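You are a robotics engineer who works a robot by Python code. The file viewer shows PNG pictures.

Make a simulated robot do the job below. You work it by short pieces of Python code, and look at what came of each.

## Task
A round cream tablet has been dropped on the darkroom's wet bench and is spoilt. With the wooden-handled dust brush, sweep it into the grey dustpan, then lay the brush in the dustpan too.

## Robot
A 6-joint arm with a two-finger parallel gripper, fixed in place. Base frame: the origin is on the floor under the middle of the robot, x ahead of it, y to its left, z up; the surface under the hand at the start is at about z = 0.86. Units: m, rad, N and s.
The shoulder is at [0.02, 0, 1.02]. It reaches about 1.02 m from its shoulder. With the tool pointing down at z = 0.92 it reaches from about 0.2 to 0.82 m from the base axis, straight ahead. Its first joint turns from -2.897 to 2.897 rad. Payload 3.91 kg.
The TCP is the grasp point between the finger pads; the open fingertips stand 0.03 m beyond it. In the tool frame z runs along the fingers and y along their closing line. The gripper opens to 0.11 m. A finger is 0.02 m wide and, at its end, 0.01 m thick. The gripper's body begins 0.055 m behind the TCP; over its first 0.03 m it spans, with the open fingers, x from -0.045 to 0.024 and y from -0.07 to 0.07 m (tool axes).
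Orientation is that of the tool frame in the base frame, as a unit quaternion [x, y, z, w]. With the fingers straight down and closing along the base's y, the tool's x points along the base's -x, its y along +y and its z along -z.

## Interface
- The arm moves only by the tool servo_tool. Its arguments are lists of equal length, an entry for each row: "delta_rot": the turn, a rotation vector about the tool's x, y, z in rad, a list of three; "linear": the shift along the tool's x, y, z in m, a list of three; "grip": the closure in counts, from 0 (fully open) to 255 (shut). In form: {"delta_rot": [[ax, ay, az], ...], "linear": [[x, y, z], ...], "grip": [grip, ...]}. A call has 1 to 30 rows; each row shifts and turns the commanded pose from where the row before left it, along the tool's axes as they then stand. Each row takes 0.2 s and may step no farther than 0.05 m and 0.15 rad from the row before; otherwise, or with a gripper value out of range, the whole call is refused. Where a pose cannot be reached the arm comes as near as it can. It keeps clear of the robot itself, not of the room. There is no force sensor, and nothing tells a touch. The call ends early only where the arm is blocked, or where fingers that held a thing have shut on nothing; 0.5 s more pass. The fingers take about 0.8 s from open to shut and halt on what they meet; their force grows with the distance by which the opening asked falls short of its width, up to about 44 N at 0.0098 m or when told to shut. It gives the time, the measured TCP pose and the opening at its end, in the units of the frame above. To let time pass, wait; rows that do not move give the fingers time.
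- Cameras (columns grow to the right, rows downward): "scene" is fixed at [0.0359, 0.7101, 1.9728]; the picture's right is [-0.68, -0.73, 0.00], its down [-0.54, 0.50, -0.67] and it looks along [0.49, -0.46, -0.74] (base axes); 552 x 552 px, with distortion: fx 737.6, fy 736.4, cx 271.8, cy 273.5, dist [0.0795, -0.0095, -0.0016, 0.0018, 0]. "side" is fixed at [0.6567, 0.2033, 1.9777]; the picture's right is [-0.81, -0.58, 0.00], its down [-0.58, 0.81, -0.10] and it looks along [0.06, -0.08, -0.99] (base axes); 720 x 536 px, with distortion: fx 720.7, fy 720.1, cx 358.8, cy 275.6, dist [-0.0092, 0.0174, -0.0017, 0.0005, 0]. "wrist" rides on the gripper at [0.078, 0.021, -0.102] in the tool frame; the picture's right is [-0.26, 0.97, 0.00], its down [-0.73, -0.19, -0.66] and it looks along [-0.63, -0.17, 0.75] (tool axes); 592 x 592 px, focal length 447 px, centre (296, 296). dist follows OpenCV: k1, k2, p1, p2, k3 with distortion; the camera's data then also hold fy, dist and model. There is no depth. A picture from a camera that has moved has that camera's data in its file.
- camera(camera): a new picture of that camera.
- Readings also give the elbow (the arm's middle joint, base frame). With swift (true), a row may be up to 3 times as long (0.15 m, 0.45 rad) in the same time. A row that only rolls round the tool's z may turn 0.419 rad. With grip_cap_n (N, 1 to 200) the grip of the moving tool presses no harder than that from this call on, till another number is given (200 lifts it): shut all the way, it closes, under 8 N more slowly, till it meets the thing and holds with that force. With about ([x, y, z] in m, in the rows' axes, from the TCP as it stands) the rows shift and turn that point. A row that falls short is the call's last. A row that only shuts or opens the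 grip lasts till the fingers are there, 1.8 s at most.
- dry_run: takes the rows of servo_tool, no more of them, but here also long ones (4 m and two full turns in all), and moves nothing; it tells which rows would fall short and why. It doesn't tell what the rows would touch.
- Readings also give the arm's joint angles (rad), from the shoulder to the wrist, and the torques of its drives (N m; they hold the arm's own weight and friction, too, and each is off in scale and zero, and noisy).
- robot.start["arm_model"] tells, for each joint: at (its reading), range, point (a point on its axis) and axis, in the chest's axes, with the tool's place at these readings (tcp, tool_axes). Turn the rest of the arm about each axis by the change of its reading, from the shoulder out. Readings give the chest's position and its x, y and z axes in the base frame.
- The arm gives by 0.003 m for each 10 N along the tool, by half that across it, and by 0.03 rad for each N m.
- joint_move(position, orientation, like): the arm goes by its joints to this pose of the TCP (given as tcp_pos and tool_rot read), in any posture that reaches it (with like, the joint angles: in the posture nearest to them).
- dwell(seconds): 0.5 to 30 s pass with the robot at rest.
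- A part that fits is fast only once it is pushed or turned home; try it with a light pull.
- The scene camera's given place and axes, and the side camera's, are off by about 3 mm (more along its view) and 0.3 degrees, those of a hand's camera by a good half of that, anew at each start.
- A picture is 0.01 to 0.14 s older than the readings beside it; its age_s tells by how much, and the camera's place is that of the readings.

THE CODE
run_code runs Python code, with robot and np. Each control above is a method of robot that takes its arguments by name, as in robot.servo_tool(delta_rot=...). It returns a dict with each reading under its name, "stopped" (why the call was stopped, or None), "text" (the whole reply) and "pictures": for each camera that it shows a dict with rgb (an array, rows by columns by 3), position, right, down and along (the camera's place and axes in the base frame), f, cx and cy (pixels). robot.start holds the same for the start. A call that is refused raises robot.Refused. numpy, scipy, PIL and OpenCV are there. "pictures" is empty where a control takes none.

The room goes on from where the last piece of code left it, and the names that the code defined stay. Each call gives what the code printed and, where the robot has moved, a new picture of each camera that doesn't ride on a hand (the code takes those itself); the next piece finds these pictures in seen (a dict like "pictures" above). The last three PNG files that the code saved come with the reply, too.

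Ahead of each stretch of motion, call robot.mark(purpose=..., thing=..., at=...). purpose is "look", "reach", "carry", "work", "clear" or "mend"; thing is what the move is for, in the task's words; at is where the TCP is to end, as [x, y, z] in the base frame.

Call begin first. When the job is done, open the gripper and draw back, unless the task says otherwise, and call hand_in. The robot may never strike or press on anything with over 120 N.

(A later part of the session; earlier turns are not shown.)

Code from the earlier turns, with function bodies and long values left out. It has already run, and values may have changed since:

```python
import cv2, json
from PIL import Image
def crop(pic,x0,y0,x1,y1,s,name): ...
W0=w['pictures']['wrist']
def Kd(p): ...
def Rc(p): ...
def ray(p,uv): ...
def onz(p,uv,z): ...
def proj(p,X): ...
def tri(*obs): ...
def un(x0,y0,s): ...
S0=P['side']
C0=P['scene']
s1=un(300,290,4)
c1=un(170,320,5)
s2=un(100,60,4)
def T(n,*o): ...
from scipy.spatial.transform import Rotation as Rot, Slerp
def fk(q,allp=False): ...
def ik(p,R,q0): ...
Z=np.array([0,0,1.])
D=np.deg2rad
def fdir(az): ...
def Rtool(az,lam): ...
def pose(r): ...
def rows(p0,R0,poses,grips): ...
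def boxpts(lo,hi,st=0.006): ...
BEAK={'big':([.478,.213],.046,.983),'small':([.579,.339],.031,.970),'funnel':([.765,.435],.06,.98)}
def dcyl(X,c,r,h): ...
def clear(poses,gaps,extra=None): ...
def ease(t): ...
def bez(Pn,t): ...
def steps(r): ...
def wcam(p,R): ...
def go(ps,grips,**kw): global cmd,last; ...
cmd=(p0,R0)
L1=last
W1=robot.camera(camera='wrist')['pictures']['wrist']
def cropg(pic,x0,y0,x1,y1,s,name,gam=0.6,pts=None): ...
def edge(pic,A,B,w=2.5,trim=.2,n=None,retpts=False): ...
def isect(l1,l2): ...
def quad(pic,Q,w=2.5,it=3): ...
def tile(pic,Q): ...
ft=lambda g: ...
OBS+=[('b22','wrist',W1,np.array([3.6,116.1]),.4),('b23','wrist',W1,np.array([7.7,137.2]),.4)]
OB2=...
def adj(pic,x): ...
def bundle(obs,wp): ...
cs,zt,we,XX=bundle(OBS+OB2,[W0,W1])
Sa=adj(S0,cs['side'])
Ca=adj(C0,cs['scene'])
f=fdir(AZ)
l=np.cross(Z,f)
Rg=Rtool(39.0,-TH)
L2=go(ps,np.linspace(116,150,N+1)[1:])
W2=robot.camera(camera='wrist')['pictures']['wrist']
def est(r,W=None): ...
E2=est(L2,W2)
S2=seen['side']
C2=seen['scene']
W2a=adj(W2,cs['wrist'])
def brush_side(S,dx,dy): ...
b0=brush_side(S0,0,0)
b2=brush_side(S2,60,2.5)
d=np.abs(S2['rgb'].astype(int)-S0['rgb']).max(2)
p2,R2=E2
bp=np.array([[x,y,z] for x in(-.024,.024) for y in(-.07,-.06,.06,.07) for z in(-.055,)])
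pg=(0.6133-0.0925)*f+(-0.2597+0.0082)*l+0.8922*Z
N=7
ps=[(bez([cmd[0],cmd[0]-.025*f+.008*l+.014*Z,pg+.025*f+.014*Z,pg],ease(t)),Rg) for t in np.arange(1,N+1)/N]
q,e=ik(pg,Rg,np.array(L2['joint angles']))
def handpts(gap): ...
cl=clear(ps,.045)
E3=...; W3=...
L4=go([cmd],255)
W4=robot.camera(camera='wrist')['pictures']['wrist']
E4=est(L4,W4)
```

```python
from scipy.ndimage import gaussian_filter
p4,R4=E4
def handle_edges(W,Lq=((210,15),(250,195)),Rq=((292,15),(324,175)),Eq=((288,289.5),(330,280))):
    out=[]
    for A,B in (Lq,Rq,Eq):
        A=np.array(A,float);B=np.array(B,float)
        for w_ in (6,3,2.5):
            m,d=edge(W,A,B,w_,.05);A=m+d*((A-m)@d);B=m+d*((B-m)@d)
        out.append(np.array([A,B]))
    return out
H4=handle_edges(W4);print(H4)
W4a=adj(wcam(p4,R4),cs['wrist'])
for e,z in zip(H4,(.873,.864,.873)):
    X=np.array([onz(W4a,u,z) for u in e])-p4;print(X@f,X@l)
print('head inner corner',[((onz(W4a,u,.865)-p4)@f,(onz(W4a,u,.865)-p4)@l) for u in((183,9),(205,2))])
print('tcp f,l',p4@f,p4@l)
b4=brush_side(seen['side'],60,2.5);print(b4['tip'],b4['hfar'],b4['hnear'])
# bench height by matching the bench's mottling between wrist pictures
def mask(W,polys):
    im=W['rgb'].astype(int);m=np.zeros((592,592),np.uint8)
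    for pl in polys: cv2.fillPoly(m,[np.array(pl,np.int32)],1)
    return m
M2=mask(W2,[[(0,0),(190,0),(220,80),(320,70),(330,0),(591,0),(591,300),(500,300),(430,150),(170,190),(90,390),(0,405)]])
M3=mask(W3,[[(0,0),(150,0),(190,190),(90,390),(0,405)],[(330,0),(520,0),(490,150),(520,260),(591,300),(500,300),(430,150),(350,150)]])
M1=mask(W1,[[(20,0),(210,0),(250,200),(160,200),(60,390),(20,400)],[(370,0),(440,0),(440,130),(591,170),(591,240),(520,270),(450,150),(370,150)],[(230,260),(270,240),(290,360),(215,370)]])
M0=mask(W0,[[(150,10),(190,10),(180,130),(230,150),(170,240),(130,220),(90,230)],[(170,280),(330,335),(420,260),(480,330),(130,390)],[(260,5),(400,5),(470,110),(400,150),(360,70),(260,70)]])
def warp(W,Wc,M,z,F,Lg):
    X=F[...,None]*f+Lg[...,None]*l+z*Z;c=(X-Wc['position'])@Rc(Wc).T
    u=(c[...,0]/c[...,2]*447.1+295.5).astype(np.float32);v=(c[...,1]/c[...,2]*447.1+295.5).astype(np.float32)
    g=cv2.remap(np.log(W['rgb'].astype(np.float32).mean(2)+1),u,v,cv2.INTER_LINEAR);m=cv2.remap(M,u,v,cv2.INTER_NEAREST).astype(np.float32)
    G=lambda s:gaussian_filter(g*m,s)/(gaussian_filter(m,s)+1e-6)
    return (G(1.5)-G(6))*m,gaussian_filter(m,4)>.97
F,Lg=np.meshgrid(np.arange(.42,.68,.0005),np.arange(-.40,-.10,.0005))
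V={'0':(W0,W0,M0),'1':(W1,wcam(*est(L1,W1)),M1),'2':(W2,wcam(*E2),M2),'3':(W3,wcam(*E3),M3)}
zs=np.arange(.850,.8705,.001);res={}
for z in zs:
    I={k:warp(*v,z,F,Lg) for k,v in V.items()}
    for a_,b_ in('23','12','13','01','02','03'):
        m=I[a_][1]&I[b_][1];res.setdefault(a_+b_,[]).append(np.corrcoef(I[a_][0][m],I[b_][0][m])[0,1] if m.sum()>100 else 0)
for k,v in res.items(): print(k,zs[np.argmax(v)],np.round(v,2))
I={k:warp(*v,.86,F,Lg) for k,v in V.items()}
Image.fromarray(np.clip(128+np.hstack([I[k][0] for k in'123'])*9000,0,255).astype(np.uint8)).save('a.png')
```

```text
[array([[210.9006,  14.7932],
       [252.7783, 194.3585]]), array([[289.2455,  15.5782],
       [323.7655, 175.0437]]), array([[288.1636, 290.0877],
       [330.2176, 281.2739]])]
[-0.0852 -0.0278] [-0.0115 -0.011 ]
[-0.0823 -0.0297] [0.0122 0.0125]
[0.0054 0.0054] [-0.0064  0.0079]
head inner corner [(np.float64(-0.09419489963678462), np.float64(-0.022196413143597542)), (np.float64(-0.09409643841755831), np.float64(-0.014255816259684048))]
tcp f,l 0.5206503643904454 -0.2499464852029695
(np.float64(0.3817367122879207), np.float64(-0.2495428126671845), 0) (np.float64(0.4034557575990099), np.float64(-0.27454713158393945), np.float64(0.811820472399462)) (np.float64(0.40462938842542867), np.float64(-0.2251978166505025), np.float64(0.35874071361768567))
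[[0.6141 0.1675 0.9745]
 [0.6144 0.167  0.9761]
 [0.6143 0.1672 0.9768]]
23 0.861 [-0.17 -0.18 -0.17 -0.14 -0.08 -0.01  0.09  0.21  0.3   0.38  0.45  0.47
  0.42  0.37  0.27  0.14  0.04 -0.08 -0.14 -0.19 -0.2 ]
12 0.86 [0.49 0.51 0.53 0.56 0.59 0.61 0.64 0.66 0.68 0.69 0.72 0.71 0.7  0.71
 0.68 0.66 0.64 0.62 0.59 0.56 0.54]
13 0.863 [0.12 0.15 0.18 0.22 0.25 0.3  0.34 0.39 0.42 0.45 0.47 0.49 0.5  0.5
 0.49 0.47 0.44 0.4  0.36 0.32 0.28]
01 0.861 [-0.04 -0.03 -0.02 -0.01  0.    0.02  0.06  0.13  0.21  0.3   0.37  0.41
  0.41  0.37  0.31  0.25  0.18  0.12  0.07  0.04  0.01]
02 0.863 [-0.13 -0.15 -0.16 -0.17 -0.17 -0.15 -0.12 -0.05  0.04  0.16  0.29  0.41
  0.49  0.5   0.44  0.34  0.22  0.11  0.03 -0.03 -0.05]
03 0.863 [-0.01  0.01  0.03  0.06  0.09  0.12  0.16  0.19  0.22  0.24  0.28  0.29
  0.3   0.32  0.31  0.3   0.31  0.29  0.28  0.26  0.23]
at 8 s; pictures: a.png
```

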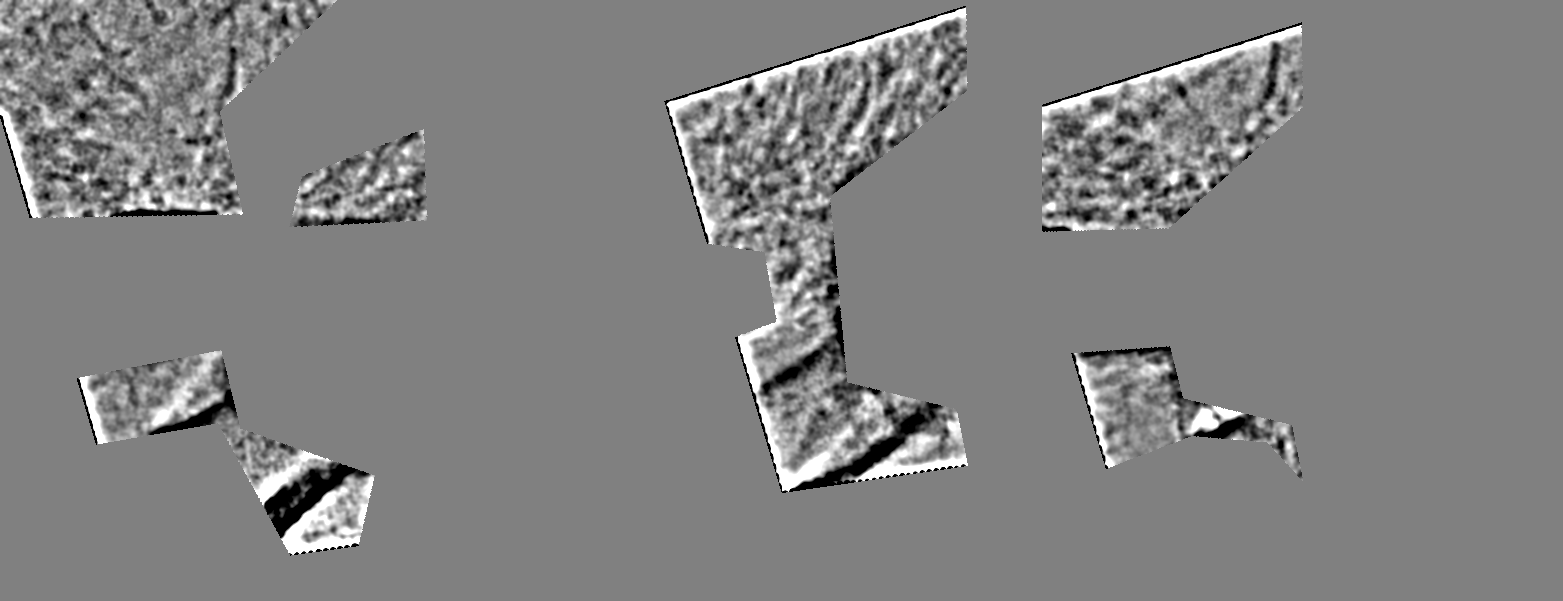

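```python
ZT=0.8600
Bf=R4.T@np.c_[f,l,Z]            # brush axes in the tool frame
tipT=Bf@np.array([-.1387,0.0002,0.8625-p4[2]])   # leading edge of the bristle tip
BR={'head':boxpts([0,-.025,0],[.045,.025,.009],.004)@Bf.T+tipT,'handle':boxpts([.045,-.012,-.0025],[.144,.012,.0135],.005)@Bf.T+tipT}
def Rb(az,ph):
    f_=fdir(az);a_=np.cos(D(ph))*f_+np.sin(D(ph))*Z;l_=np.cross(Z,f_)
    return np.c_[a_,l_,np.cross(a_,l_)]@Bf.T
def tippose(tip,az,ph):
    R=Rb(az,ph);return np.array(tip)-R@tipT,R
def resample(fn,vl,vr,acc=3,M=600,minrows=0):
    ts=np.linspace(0,1,M+1);Ps=[fn(t) for t in ts]
    vl_=vl if callable(vl) else (lambda t:vl)
    c=np.array([((np.linalg.norm(b[0]-a[0])/vl_(t))**4+(Rot.from_matrix(a[1].T@b[1]).magnitude()/vr)**4)**.25 for t,a,b in zip(ts,Ps[:-1],Ps[1:])])
    s=np.r_[0,np.cumsum(c+1e-9)];n=max(minrows,1)
    while True:
        v=np.minimum(1,np.minimum(np.arange(1,n+1),np.arange(n,0,-1))/acc)
        if v.sum()>=s[-1]: break
        n+=1
    tt=np.interp(np.cumsum(v)/v.sum()*s[-1],s,ts);return [fn(t) for t in tt],tt
def ss(t,a,b): return ease(np.clip((t-a)/(b-a),0,1))
def joints(ps,q):
    out=[]
    for p,R in ps: q,e=ik(p,R,q);out.append(np.r_[q,e])
    return np.array(out)
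T0=np.array([.5453,.2935,ZT]);AZ0=-44;PH0=80
BEAK['small']=([.579,.3398],.030,.971)
tip0=T0-0.027*fdir(AZ0)-0.010*np.cross(Z,fdir(AZ0))+0.0016*Z
ph_,Rh=tippose(tip0+0.03*Z,AZ0,PH0);print(ph_)
c0=cmd
dR0=Rot.from_matrix(c0[1]@Rb(39,0).T).as_rotvec()
def carry(t):
    p=bez([c0[0],c0[0]+[.012,-.012,.15],[.63,.13,1.19],[.57,.26,1.22],ph_+[0,-.006,.13],ph_],t)
    return p,Rot.from_rotvec(dR0*(1-t)).as_matrix()@Rb(39+(AZ0-39)*ss(t,.10,.75),PH0*ss(t,.03,.65))
ps,tt=resample(carry,lambda t:.04-.015*ss(t,.7,1),.145);r=rows(*cmd,ps,255);print(len(ps),steps(r))
dense=[carry(t) for t in np.linspace(0,1,80)]
for k,v in clear(dense,.0227,BR).items(): print(k,v)
print(np.array([np.r_[p,p+R@tipT] for p,R in ps]))
print(joints(ps,np.array(L4['joint angles']))[::3])
print(robot.dry_run(**r)['text'])
def plane(pic,A,B):
    o,a_=ray(pic,A);_,b_=ray(pic,B);n=np.cross(a_,b_);return n/np.linalg.norm(n),o
def online(pic,uv,pl):
    o,v=ray(pic,uv);return o+v*((pl[1]-o)@pl[0])/(v@pl[0])
pl=plane(Ca,(111,11),(0,362));print('shelf',online(Sa,(52,0),pl),online(Sa,(72,200),pl),online(Sa,(112,535),pl))
```

```text
[0.5153 0.3083 1.0333]
24 (np.float64(0.03823655540012956), np.float64(0.13905868479400063))
('fing', 'big') (0.0364, 79)
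('fing', 'small') (0.0375, 79)
('fing', 'funnel') (0.1944, 79)
('fing', 'z') (0.8619, 0)
('body', 'big') (0.0147, 0)
('body', 'small') (0.0736, 0)
('body', 'funnel') (0.1518, 0)
('body', 'z') (0.9028, 0)
('cam', 'big') (0.0274, 0)
('cam', 'small') (0.1266, 79)
('cam', 'funnel') (0.2432, 79)
('cam', 'z') (0.9951, 0)
('head', 'big') (0.0131, 28)
('head', 'small') (0.0132, 79)
('head', 'funnel') (0.1909, 63)
('head', 'z') (0.8629, 0)
('handle', 'big') (0.0376, 72)
('handle', 'small') (0.0248, 79)
('handle', 'funnel') (0.2014, 79)
('handle', 'z') (0.8603, 0)
[[0.5637 0.1333 0.9049 0.456  0.0458 0.8757]
 [0.5666 0.1318 0.9304 0.459  0.0445 0.9005]
 [0.5718 0.1311 0.9683 0.4654 0.0448 0.9315]
 [0.5771 0.1326 1.0035 0.4714 0.0518 0.9544]
 [0.5812 0.1359 1.0324 0.4759 0.0652 0.9692]
 [0.5842 0.1403 1.0557 0.4804 0.0817 0.9789]
 [0.5862 0.1455 1.075  0.486  0.0995 0.9859]
 [0.5873 0.1512 1.0916 0.4929 0.1177 0.9913]
 [0.5878 0.1576 1.106  0.5012 0.1355 0.9959]
 [0.5876 0.1645 1.1187 0.5108 0.1525 1.0002]
 [0.5868 0.1719 1.1299 0.5212 0.1682 1.0043]
 [0.5853 0.18   1.1398 0.5321 0.1824 1.0084]
 [0.5832 0.1888 1.1484 0.5428 0.1948 1.0126]
 [0.5802 0.1984 1.1557 0.5527 0.2056 1.0168]
 [0.5763 0.2092 1.1615 0.5608 0.2152 1.0207]
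 [0.5711 0.2215 1.1656 0.5661 0.2243 1.0239]
 [0.5637 0.2368 1.1668 0.566  0.2353 1.025 ]
 [0.5514 0.2584 1.1605 0.5551 0.2552 1.0188]
 [0.5352 0.2823 1.138  0.5388 0.279  0.9963]
 [0.5246 0.296  1.1099 0.5282 0.2927 0.9682]
 [0.5188 0.303  1.0828 0.5225 0.2997 0.9411]
 [0.5161 0.3066 1.0575 0.5197 0.3033 0.9158]
 [0.5154 0.3079 1.0413 0.519  0.3046 0.8996]
 [0.5153 0.3083 1.0333 0.5189 0.3051 0.8916]]
[[-0.3156  0.9623  0.      1.0908 -0.2072  1.6656 -0.3233  0.    ]
 [-0.2905  0.8101  0.      1.0552 -0.1605  1.7133 -0.3487  0.    ]
 [-0.2594  0.6313  0.      1.1139 -0.0225  1.5333 -0.1677  0.    ]
 [-0.2896  0.4729  0.      1.2422 -0.0226  1.2564  0.1406  0.    ]
 [-0.4031  0.3688  0.      1.3556 -0.2715  1.0329  0.644   0.    ]
 [-0.5795  0.3801  0.      1.3694 -0.6901  1.1019  1.2882  0.    ]
 [-0.7506  0.5085  0.      1.2884 -0.8049  1.3737  1.6986  0.    ]
 [-0.8052  0.589   0.      1.3833 -0.8279  1.2916  1.8671  0.    ]]
every row is in reach
shelf [1.0645 0.1115 1.358 ] [0.9723 0.2506 1.2787] [0.754  0.5178 1.1884]
at 8 s; pictures: scene, side
```

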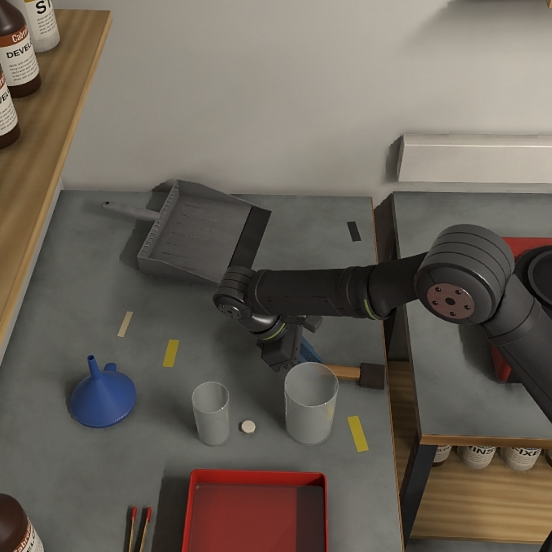

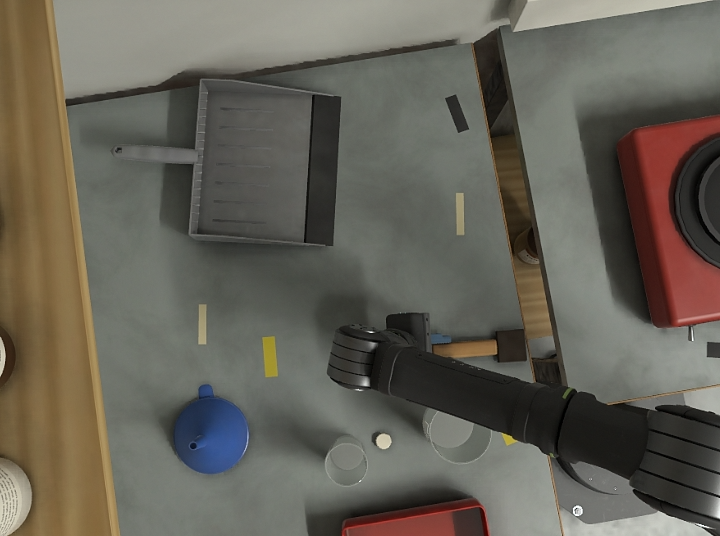

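```python
ptop,Rtop=tippose([.540,.278,1.0],AZ0,PH0)
def carry(t):
    p=bez([c0[0],c0[0]+[.012,-.012,.15],[.64,.11,1.18],[.59,.22,1.19],ptop],t)
    return p,Rot.from_rotvec(dR0*(1-t)).as_matrix()@Rb(39+(AZ0-39)*ss(t,.14,1),PH0*ss(t,.04,.85))
ps,tt=resample(carry,.042,.147);r=rows(*cmd,ps,255);print(len(ps),steps(r))
cl=clear([carry(t) for t in np.linspace(0,1,80)],.0227,BR);print({k:v for k,v in cl.items() if v[0]<.05})
dr=robot.dry_run(**r)['text'];print(dr)
if cl['head','big'][0]>.02 and 'every row' in dr:
    robot.mark(purpose='carry',thing='wooden-handled dust brush',at=tippose(tip0,AZ0,PH0)[0].tolist())
    L5=go(ps,255)
    W5=robot.camera(camera='wrist')['pictures']['wrist'];crop(W5,0,0,592,592,2,'a.png');E5=est(L5,W5);print(cmd[0])
    print(np.array(handle_edges(W5))-np.array(H4))
```

```text
20 (np.float64(0.03966102934595344), np.float64(0.13934577327554643))
{('fing', 'big'): (0.0395, 0), ('body', 'big'): (0.0147, 0), ('cam', 'big'): (0.0274, 0), ('head', 'big'): (0.0238, 79), ('head', 'small'): (0.0346, 79)}
every row is in reach
time: 12.0
tcp_pos: [0.5348, 0.2818, 1.1398]
tool_rot: [0.347, 0.857, -0.142, 0.354]
finger_gap: 0.0227
joint angles: [-0.75, 0.503, 0.0, 1.288, -0.803, 1.375, 1.693]
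joint torques: [0.02, -30.22, 0.46, -12.6, -1.03, -0.01, -0.05]
elbow: [0.1491, 0.1232, 1.3992]
joints allow a turn about the tool's z of: [1.222, -4.712]
chest position: [0.0001, 0.0, 1.0203]
chest axes: [[1.0, 0.0, 0.0], [0.0, 1.0, 0.0], [0.0, 0.0, 1.0]]
stopped None err [-0.0015  0.0005 -0.0019] [0.0025 0.0034 0.0007]
[[0.5348 0.2818 1.1398]
 [0.5346 0.2816 1.1411]
 [0.5346 0.2817 1.1421]]
[0.5363 0.2813 1.1417]
[[[ 1.3033 -0.3021]
  [ 0.8756 -0.2025]]

 [[-0.2865  0.1017]
  [-0.1197  0.0312]]

 [[-0.2257 -0.8788]
  [-0.1534 -0.9729]]]
at 12 s; pictures: scene, side, a.png
```

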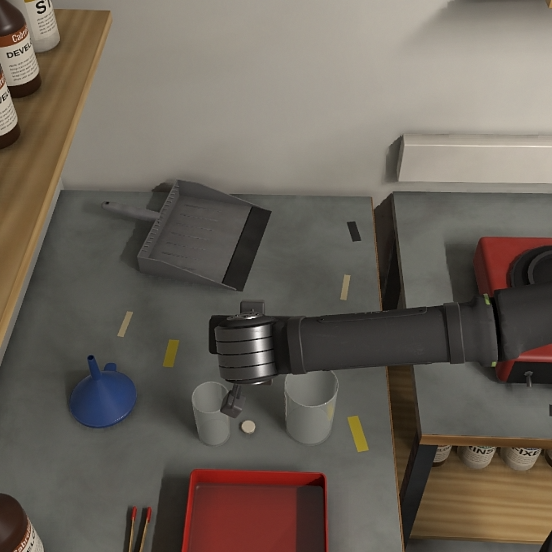

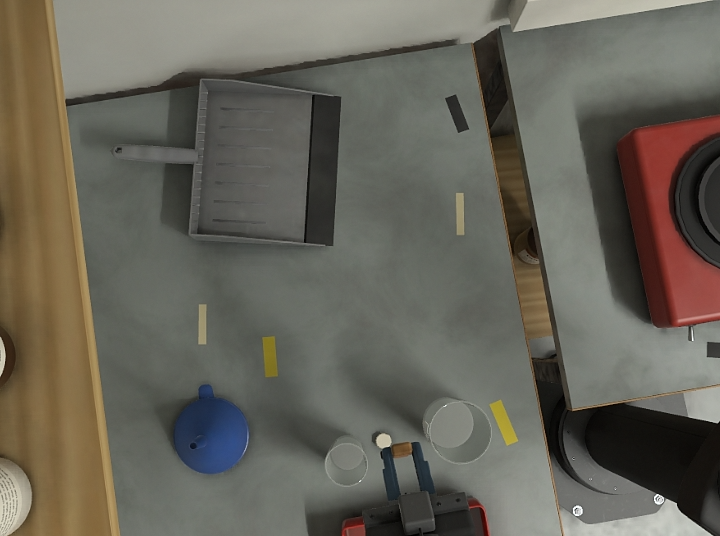

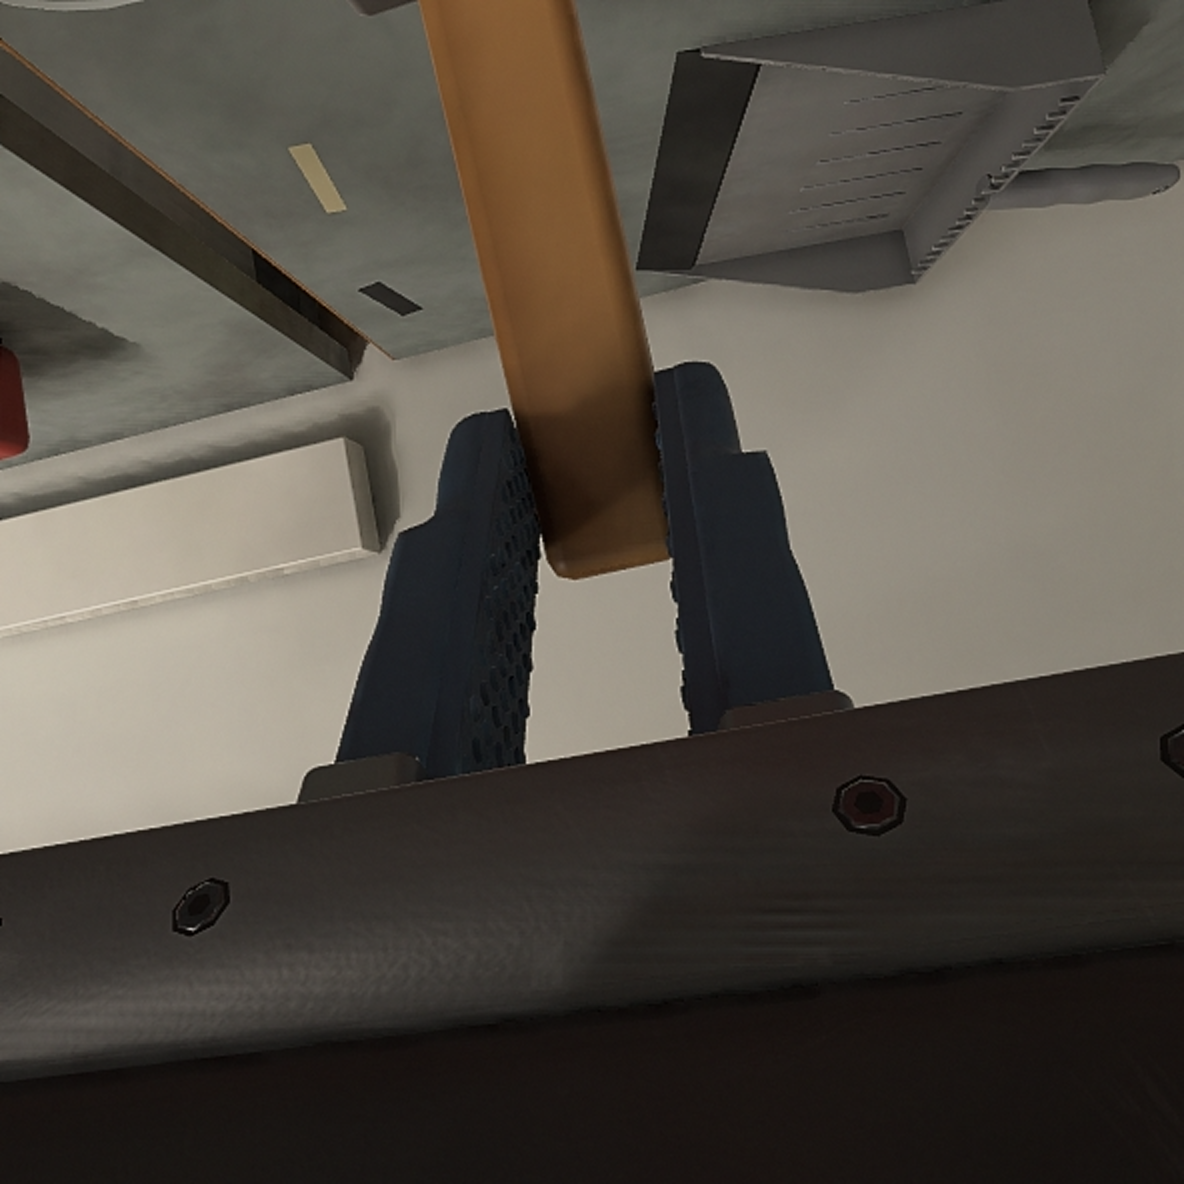

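```python
S5=seen['side'];C5=seen['scene']
cropg(W5,310,0,570,155,5,'a.png',.7)
cropg(S5,320,390,500,536,6,'b.png',.8)
A=np.vstack([cropg(W,165,0,310,30,8,None,.5) for W in(W4,W5)]);B=np.hstack([cropg(W5,330,10,388,50,10,None,.6),cropg(W5,310,110,368,150,10,None,.6)]);Image.fromarray(np.vstack([A,B])).save('c.png')
```

```text
at 12 s; pictures: a.png, b.png, c.png
```

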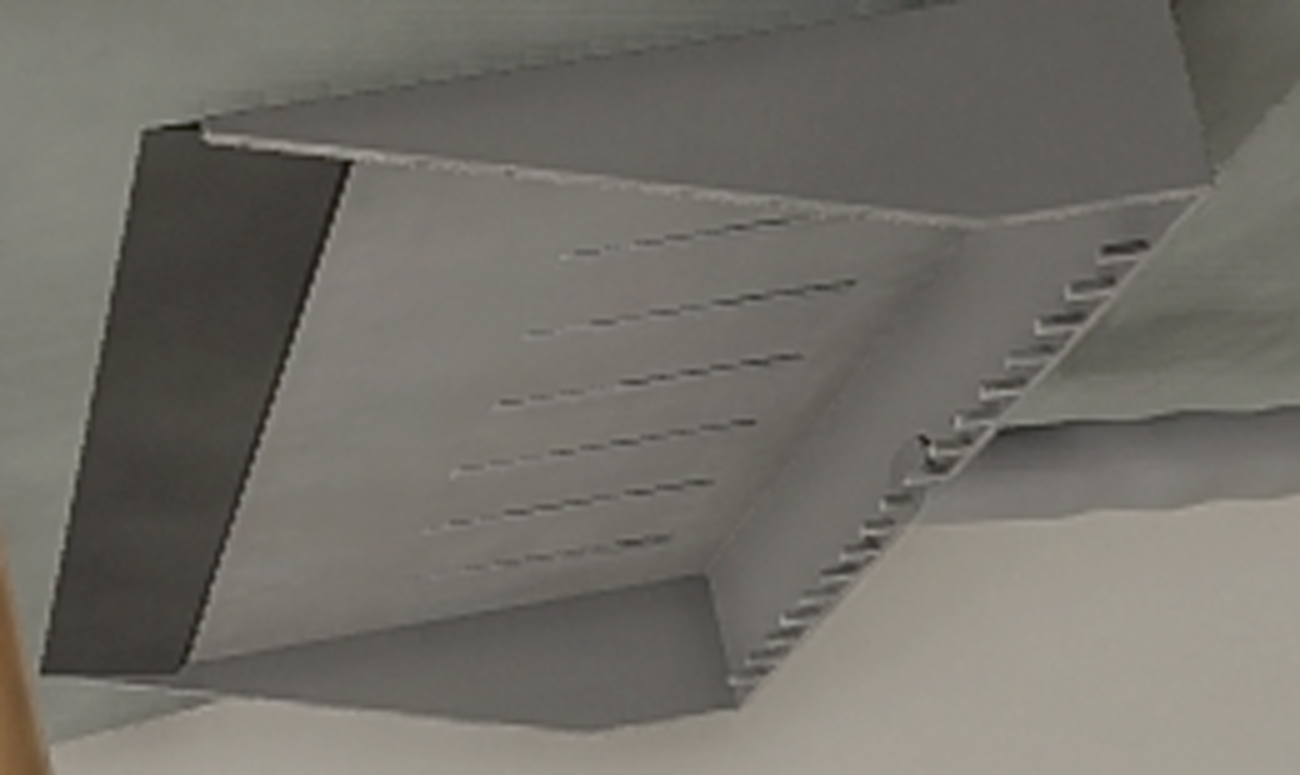

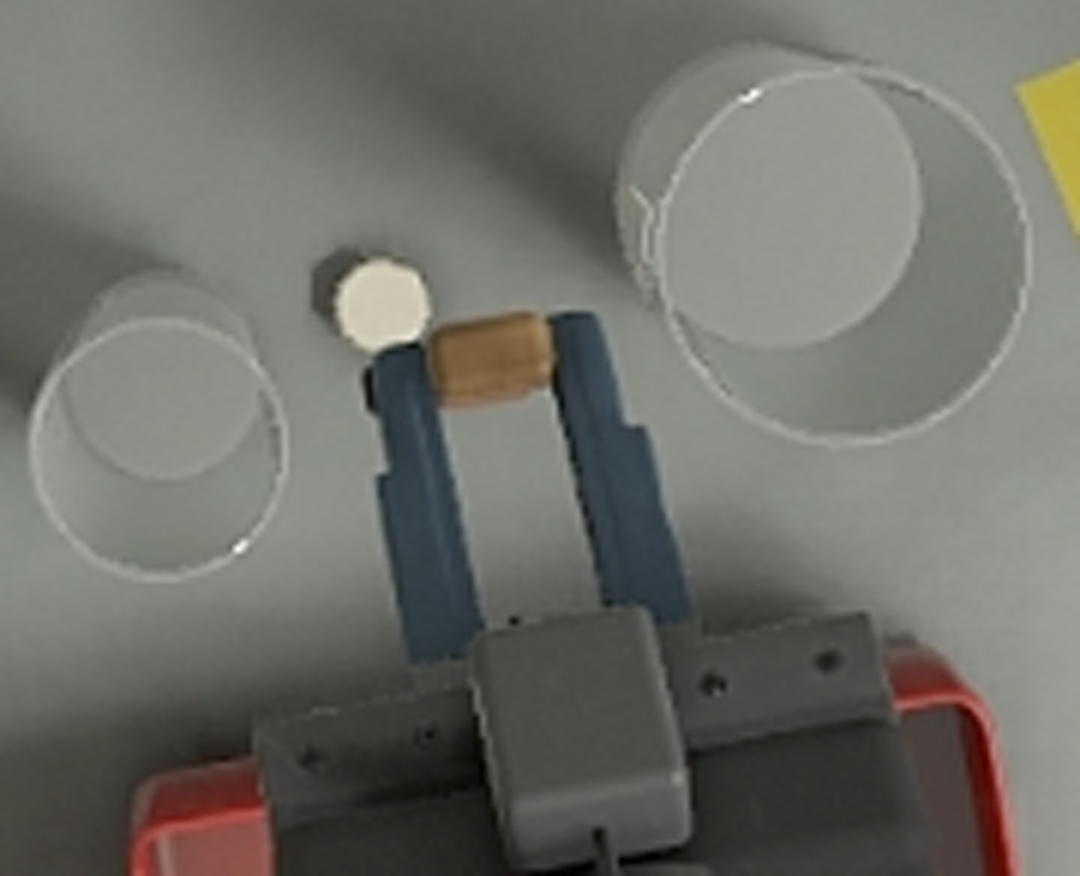

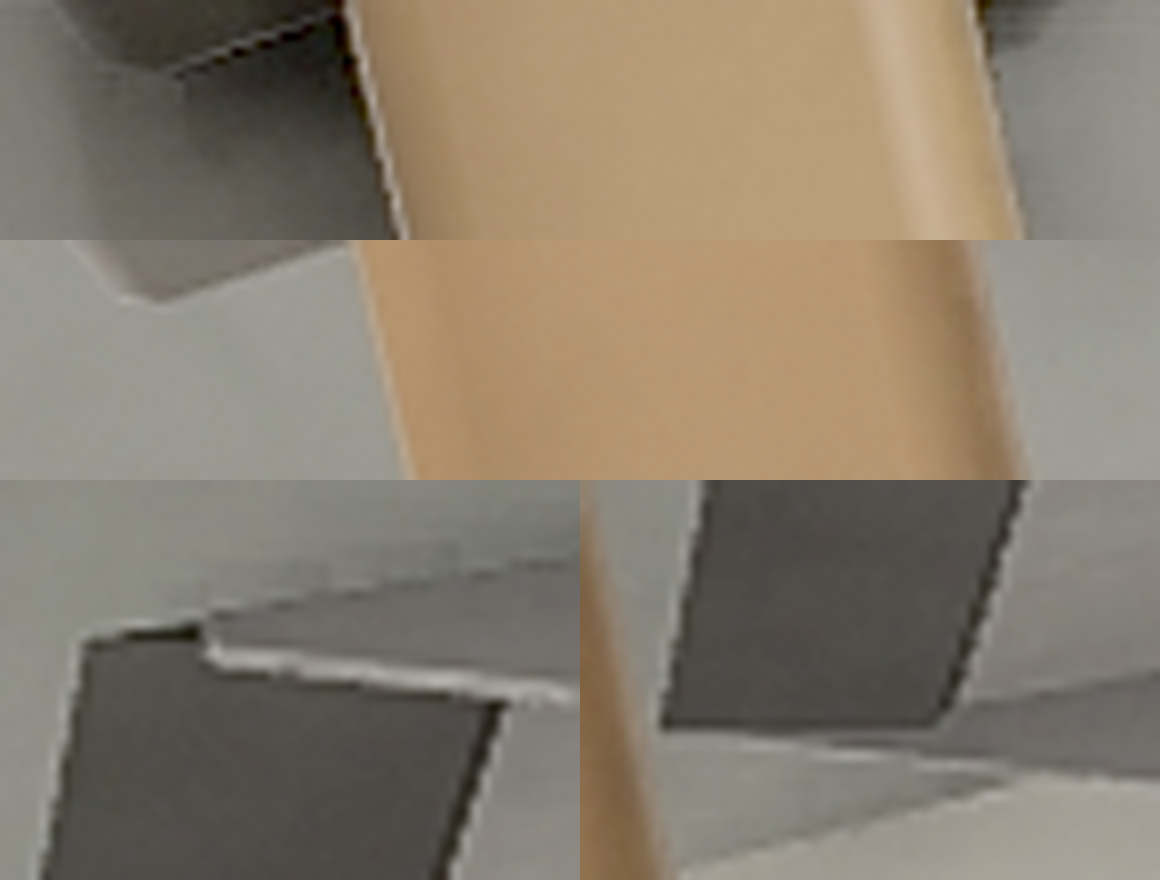

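```python
w5=un(310,0,5);wa=un(330,10,10);wb=un(310,110,10)
OB3=[]
for n in('b2','k'):
    Qw=quad(W5,proj(adj(W5,cs['wrist']),[XX[n+str(i)] for i in range(4)]),2.5,4);print(Qw-proj(adj(W5,cs['wrist']),[XX[n+str(i)] for i in range(4)]))
    OB3+=[(n+str(i),'wrist',W5,Qw[i],.4) for i in range(4)]
OB3+=[('ln','wrist',W5,wa(85,162),.4),('lf','wrist',W5,wb(80,248),.4),('bn','wrist',W5,w5(1213,187),.5),('bf','wrist',W5,w5(741,708),.5)]
cs,zt,we,XX=bundle(OBS+OB2+OB3,[W0,W1,W5])
Sa=adj(S0,cs['side']);Ca=adj(C0,cs['scene']);W5a=adj(W5,cs['wrist']+we[2])
for n in('ln','lf','bn','bf','tab','rim'): print(n,XX[n])
O=XX['ln'].copy();O[2]=zt;v_=XX['lf']-XX['ln'];v_[2]=0;Wd=np.linalg.norm(v_);v_/=Wd;u_=np.cross(Z,v_);print(Wd,u_,np.degrees(np.arctan2(u_[1],u_[0])))
PM=np.c_[u_,v_,Z]
for n,uv,vv in(('far front',wb(80,248),Wd),('ridge top',wb(358,248),Wd-.003),('ridge foot',wb(382,225),Wd-.003),('floor mid',wb(578,190),Wd-.003),('floor back',w5(707,573),Wd-.003),
  ('near front',wa(85,162),0),('near bottom',wa(205,137),0),('near bottom2',wa(578,77),0),('near ramp',wa(200,162),0),('wall start top',wa(208,175),0),('wall knee',w5(983,222),0),('wall back',w5(1213,187),0)):
    print(n,(online(W5a,uv,(v_,O+vv*v_))-O)@PM)
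# ridge and front edge as lines seen from the wrist and from above
for n,ew,es in(('front',(w5(143,131),w5(42,672)),(s2(965,147),s2(932,743))),('inner',(w5(354,163),w5(190,662)),(s2(849,141),s2(816,730)))):
    m,d=edge(W5,*ew,2.5,.1);pl=plane(W5a,m-30*d,m+30*d);m,d=edge(S0,*es,2.5,.1)
    print(n,[(online(Sa,m+k*d,pl)-O)@PM for k in(-60,0,60)])
print('small',tri((Sa,s1(187,699)),(Ca,c1(203,386))))
```

```text
[[1.3626 0.8921]
 [1.6446 0.8394]
 [1.5641 1.0772]
 [1.6345 1.0647]]
[[0.804  0.3828]
 [1.0082 0.3158]
 [1.3767 0.4983]
 [1.0479 0.6293]]
zt 0.8617215683290705 0.0015888886954958748 cost 7.439139380990005 89
{'side': array([-0.    ,  0.0005, -0.0028, -0.0003,  0.0001, -0.0024]), 'scene': array([ 0.0007, -0.0013,  0.0011, -0.0007, -0.0023,  0.0007]), 'wrist': array([-0.0001,  0.0004,  0.0006, -0.0013, -0.0014,  0.0007])} [[ 0.      0.0003  0.     -0.0008 -0.0008  0.0006]
 [ 0.0002  0.0001  0.0002 -0.0004 -0.      0.0002]
 [-0.0003 -0.0001 -0.0001 -0.0001 -0.0006 -0.0001]]
ln [0.7846 0.0952 0.8616]
lf [ 0.9162 -0.107   0.8613]
bn [0.9649 0.2128 0.9089]
bf [1.0962 0.0102 0.9094]
tab [0.5453 0.2932 0.8686]
rim [0.479  0.2129 0.9855]
0.24131306027929916 [ 0.8381  0.5455 -0.    ] 33.05864400481468
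far front [ 0.0002  0.2413 -0.0005]
ridge top [0.042  0.2383 0.0081]
ridge foot [0.0464 0.2383 0.0051]
floor mid [0.0776 0.2383 0.0048]
floor back [0.2122 0.2383 0.0041]
near front [ 0.      0.     -0.0002]
near bottom [ 0.0126  0.     -0.0009]
near bottom2 [ 0.0515 -0.     -0.0012]
near ramp [ 0.0115 -0.      0.0017]
wall start top [0.012  0.     0.0032]
wall knee [0.1663 0.     0.0467]
wall back [0.2156 0.     0.0471]
front [array([ 0.0001,  0.2173, -0.001 ]), array([ 0.0001,  0.1194, -0.0009]), array([ 0.0002,  0.0231, -0.0008])]
inner [array([0.0463, 0.2177, 0.0029]), array([0.0464, 0.12  , 0.0029]), array([0.0465, 0.0241, 0.0029])]
small (array([0.5781, 0.3406, 0.9716]), [3.688479248041593e-05, 3.6884792480414226e-05])
at 12 s; pictures: none, as the robot has not moved
```

```python
ZT=0.8603;O[2]=ZT;OFF=np.array([.0012,-.0006,.0004])
def tp(tip,az,ph):
    p,R=tippose(tip,az,ph);return p+OFF,R
T0=np.array([.5453,.2933,ZT])
tip0=T0-0.024*fdir(AZ0)-0.010*np.cross(Z,fdir(AZ0))+0.0018*Z
pe,Re=tp(tip0,AZ0,PH0);c0=cmd
fn=lambda t:(bez([c0[0],pe+.09*Z,pe+.04*Z,pe],t),Re)
ps,tt=resample(fn,lambda t:.03-.018*ss(t,.6,1),.14);print(len(ps),steps(rows(*cmd,ps,255)))
cl=clear([fn(t) for t in np.linspace(0,1,40)],.0227,BR);print({k:v for k,v in cl.items() if v[0]<.05})
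if min(v[0] for v in cl.values())>.008:
    robot.mark(purpose='carry',thing='wooden-handled dust brush',at=pe.tolist())
    L6=go(ps,255)
    W6=robot.camera(camera='wrist')['pictures']['wrist'];crop(W6,0,0,592,592,1.5,'a.png');E6=est(L6,W6);print('tip',E6[0]+E6[1]@tipT,tip0)
    S6=robot.camera(camera='side')['pictures']['side'];C6=robot.camera(camera='scene')['pictures']['scene']
    hc=np.array([[x,y,z] for x in(0,.045) for y in(-.025,.025) for z in(0,.008)])@Bf.T+tipT
    cropg(S6,320,390,500,536,6,'b.png',.8,proj(Sa,hc@E6[1].T+E6[0]));cropg(C6,180,350,340,490,6,'c.png',.7,proj(Ca,hc@E6[1].T+E6[0]))
```

```text
8 (np.float64(0.02858885672938995), np.float64(0.0))
{('fing', 'big'): (0.0274, 39), ('fing', 'small'): (0.0154, 39), ('head', 'big'): (0.0209, 3), ('head', 'small'): (0.012, 26), ('handle', 'big'): (0.0373, 15), ('handle', 'small'): (0.0245, 29)}
time: 14.1
tcp_pos: [0.5169, 0.3049, 1.0042]
tool_rot: [0.346, 0.857, -0.141, 0.355]
finger_gap: 0.0227
joint angles: [-0.803, 0.651, 0.0, 1.435, -0.855, 1.21, 1.955]
joint torques: [-0.29, -32.76, 0.27, -10.51, -0.98, 0.16, 0.06]
elbow: [0.1789, 0.1677, 1.3737]
joints allow a turn about the tool's z of: [1.047, -4.887]
chest position: [0.0001, 0.0, 1.0203]
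chest axes: [[1.0, 0.0, 0.0], [0.0, 1.0, 0.0], [0.0, 0.0, 1.0]]
stopped None err [-0.0017 -0.0005 -0.    ] [0.0028 0.0012 0.0034]
[[0.5169 0.3049 1.0042]
 [0.5165 0.3059 1.0042]
 [0.5156 0.3055 1.0031]]
tip [0.5199 0.3026 0.8621] [0.5211 0.3028 0.8621]
at 14 s; pictures: scene, side, a.png, b.png, c.png
```

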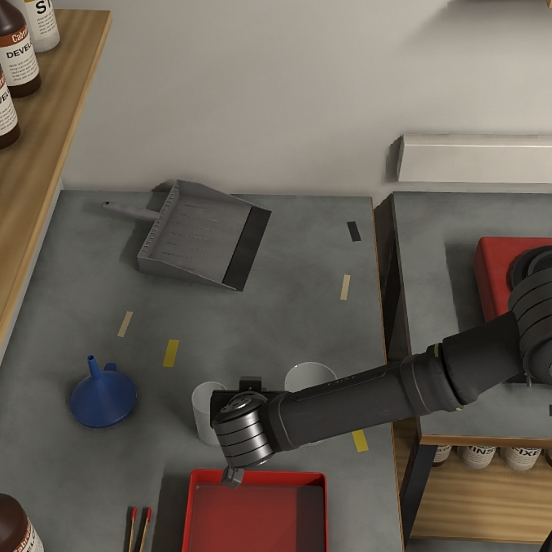

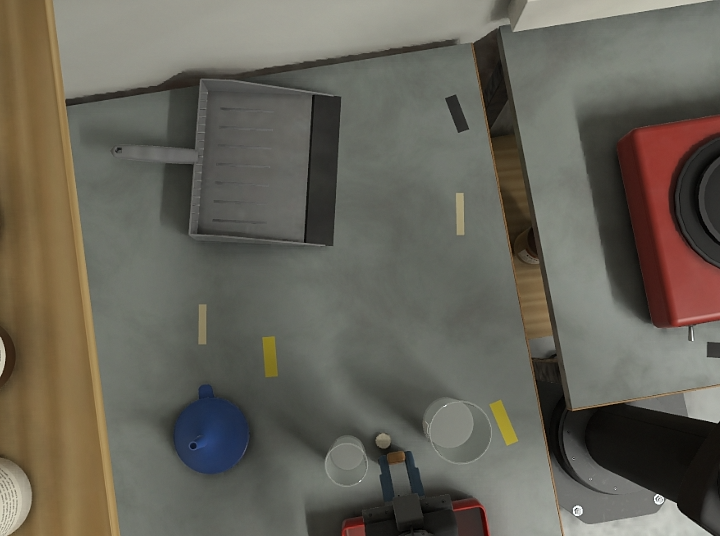

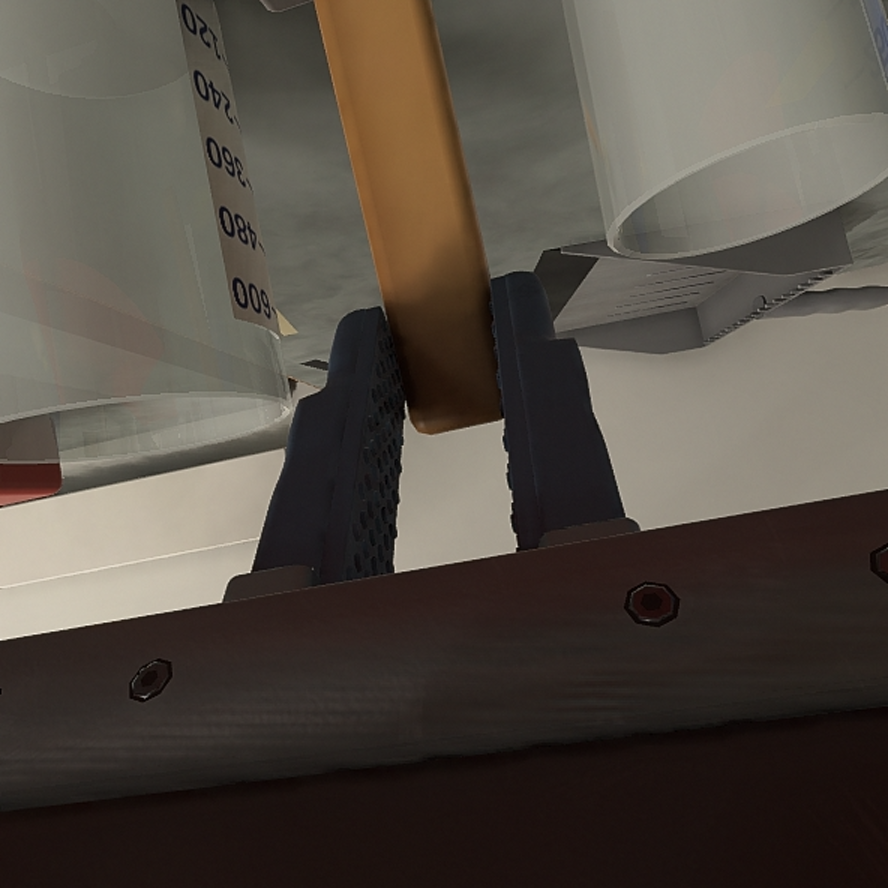

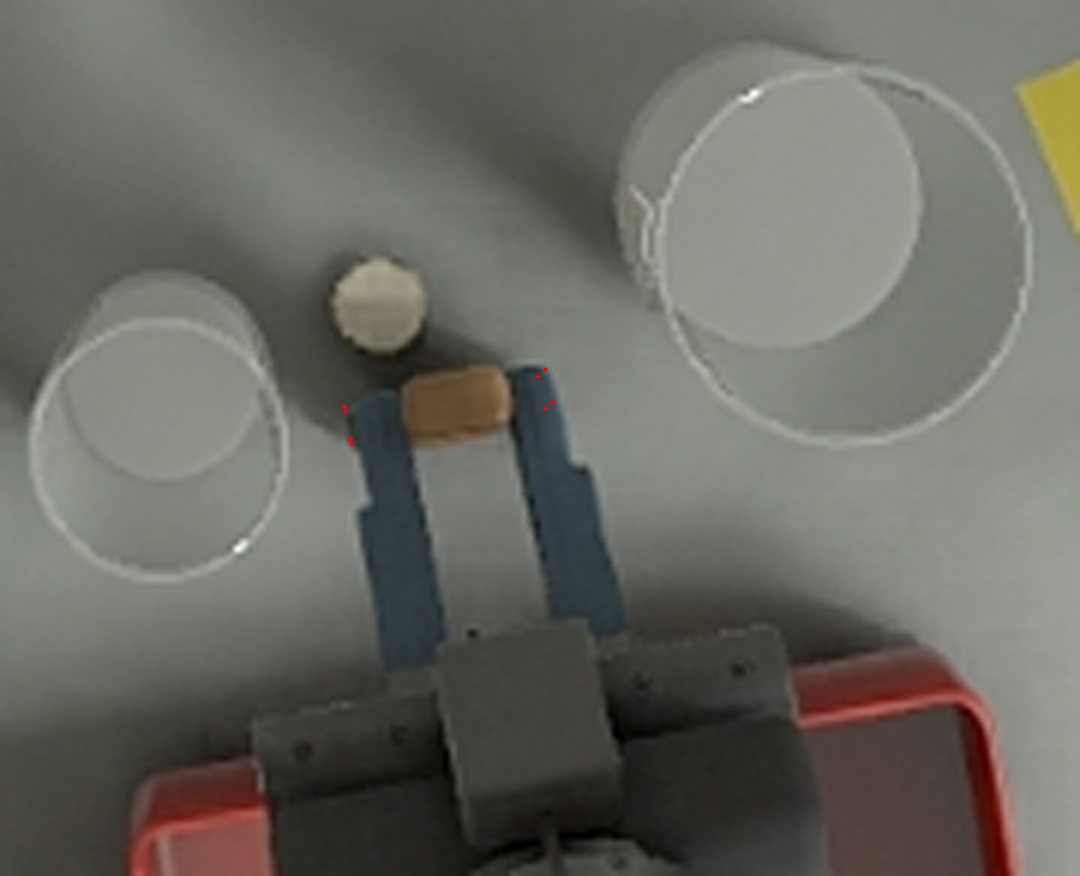

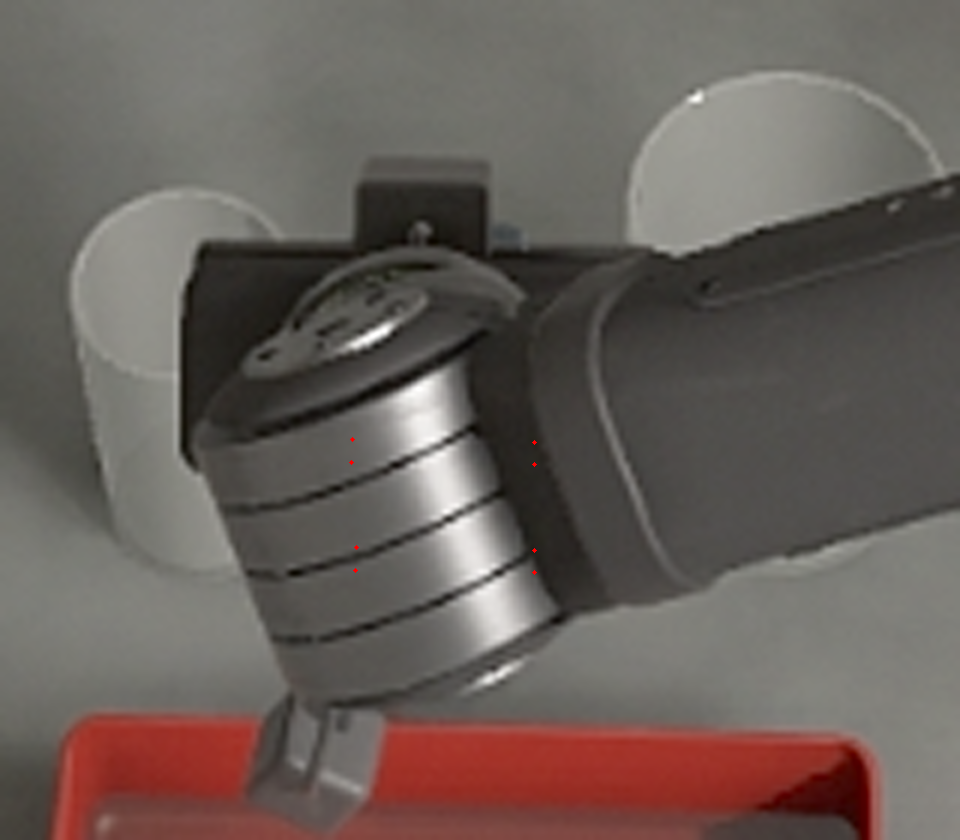

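```python
RT=0.0125
def left(az): return np.cross(Z,fdir(az))
dd=np.linspace(-.0105,.15,400);psi=AZ0+(-55-AZ0)*ss(dd,.015,.12)
TP=T0+dd[0]*fdir(AZ0)+np.r_[np.zeros((1,3)),np.cumsum([fdir(a)*(dd[1]-dd[0]) for a in psi[1:]],0)]
def sw1(t):
    i=t*(len(dd)-1);g=lambda A:np.interp(i,np.arange(len(dd)),A)
    a=g(psi);d=g(dd);c=np.array([g(TP[:,k]) for k in range(3)])
    return tp(c-(RT+.001)*fdir(a)-.010*left(a)+.0018*Z,a,PH0+5*ss(d,.07,.15))
print(sw1(0)[0]-cmd[0],TP[-1])
ps,tt=resample(sw1,lambda t:.008+.008*ss(t,.08,.35),.1,acc=2);print(len(ps),steps(rows(*cmd,ps,255)))
cl=clear([sw1(t) for t in np.linspace(0,1,40)],.0227,BR);print({k:v for k,v in cl.items() if v[0]<.05})
dr=robot.dry_run(**rows(*cmd,ps,255))['text'];print(dr)
def look(L,exp):
    W=robot.camera(camera='wrist')['pictures']['wrist'];crop(W,0,0,592,592,1.5,'a.png');E=est(L,W);print('tip',E[0]+E[1]@tipT,'want',cmd[0]-OFF+cmd[1]@tipT)
    S=robot.camera(camera='side')['pictures']['side'];C=robot.camera(camera='scene')['pictures']['scene']
    pts=np.vstack([hc@E[1].T+E[0],[exp+.007*Z+RT*fdir(a) for a in range(0,360,45)]]);org=[]
    for pic,ca,nm in((S,Sa,'b.png'),(C,Ca,'c.png')):
        x,y=(proj(ca,exp)[0]-50).astype(int);cropg(pic,x,y,x+100,y+100,9,nm,.7,proj(ca,pts));org.append(un(x,y,9))
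    return dict(W=W,E=E,S=S,C=C,us=org[0],uc=org[1])
if min(v[0] for v in cl.values())>.005 and 'every row' in dr:
    robot.mark(purpose='work',thing='round cream tablet',at=ps[-1][0].tolist())
    L7=go(ps,255);K7=look(L7,TP[-1])
```

```text
[0. 0. 0.] [0.6413 0.1786 0.8603]
13 (np.float64(0.01480726657751359), np.float64(0.04404329442161604))
{('fing', 'big'): (0.0209, 9), ('fing', 'small'): (0.0151, 1), ('body', 'big'): (0.0331, 36), ('cam', 'small'): (0.004, 39), ('head', 'big'): (0.0243, 5), ('head', 'small'): (0.0115, 1), ('handle', 'big'): (0.0373, 1), ('handle', 'small'): (0.0245, 0)}
every row is in reach
at 14 s; pictures: scene, side
```

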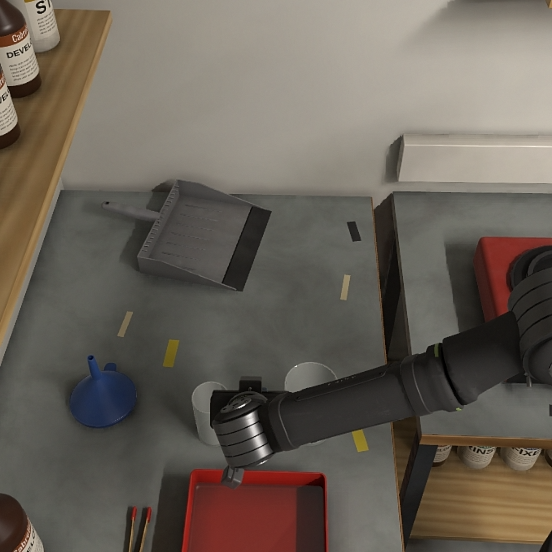

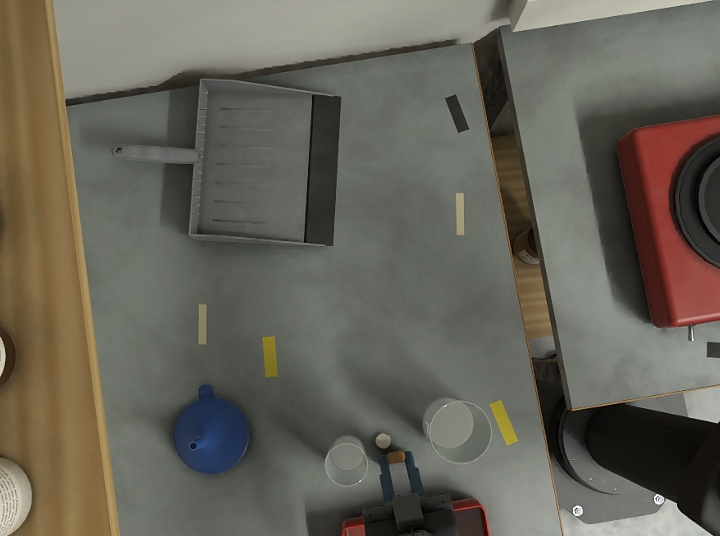

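```python
dd=np.linspace(-.0105,.215,400);psi=AZ0+(-56-AZ0)*ss(dd,.015,.18)
TP=T0+dd[0]*fdir(AZ0)+np.r_[np.zeros((1,3)),np.cumsum([fdir(a)*(dd[1]-dd[0]) for a in psi[1:]],0)]
def sw1(t):
    i=t*(len(dd)-1);g=lambda A:np.interp(i,np.arange(len(dd)),A)
    a=g(psi);d=g(dd);c=np.array([g(TP[:,k]) for k in range(3)])
    return tp(c-(RT+.001)*fdir(a)-.010*left(a)+.0018*Z,a,PH0+9*ss(d,.15,.215))
ps,tt=resample(sw1,lambda t:.009+.009*ss(t,.06,.3),.06,acc=2);print(len(ps),steps(rows(*cmd,ps,255)),TP[-1])
cl=clear([sw1(t) for t in np.linspace(0,1,60)],.0227,BR);print({k:v for k,v in cl.items() if v[0]<.05})
dr=robot.dry_run(**rows(*cmd,ps,255))['text'];print(dr)
if min(v[0] for v in cl.values())>.008 and 'every row' in dr:
    robot.mark(purpose='work',thing='round cream tablet',at=ps[-1][0].tolist())
    L7=go(ps,255);K7=look(L7,TP[-1])
```

```text
16 (np.float64(0.017037496044375978), np.float64(0.05638159087396758)) [0.6814 0.1278 0.8603]
{('fing', 'big'): (0.0208, 10), ('fing', 'small'): (0.0151, 1), ('body', 'big'): (0.0385, 17), ('cam', 'small'): (0.0086, 53), ('head', 'big'): (0.0243, 6), ('head', 'small'): (0.0115, 2), ('handle', 'big'): (0.0373, 1), ('handle', 'small'): (0.0245, 0)}
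every row is in reach
time: 17.6
tcp_pos: [0.6496, 0.1559, 1.0025]
tool_rot: [0.417, 0.788, -0.21, 0.402]
finger_gap: 0.0227
joint angles: [-0.501, 0.778, 0.0, 1.292, -1.033, 1.21, 1.941]
joint torques: [-1.07, -37.46, 0.3, -11.28, -1.08, 0.29, 0.01]
elbow: [0.259, 0.1293, 1.341]
joints allow a turn about the tool's z of: [1.047, -4.887]
chest position: [0.0001, 0.0, 1.0203]
chest axes: [[1.0, 0.0, 0.0], [0.0, 1.0, 0.0], [0.0, 0.0, 1.0]]
stopped None err [-0.0019  0.0009  0.0008] [0.0028 0.0003 0.0069]
[[0.6496 0.1559 1.0025]
 [0.6489 0.1566 1.0018]
 [0.6479 0.1567 1.0029]]
tip [0.6641 0.1347 0.8631] want [0.6656 0.1334 0.8621]
at 18 s; pictures: scene, side, a.png, b.png, c.png
```

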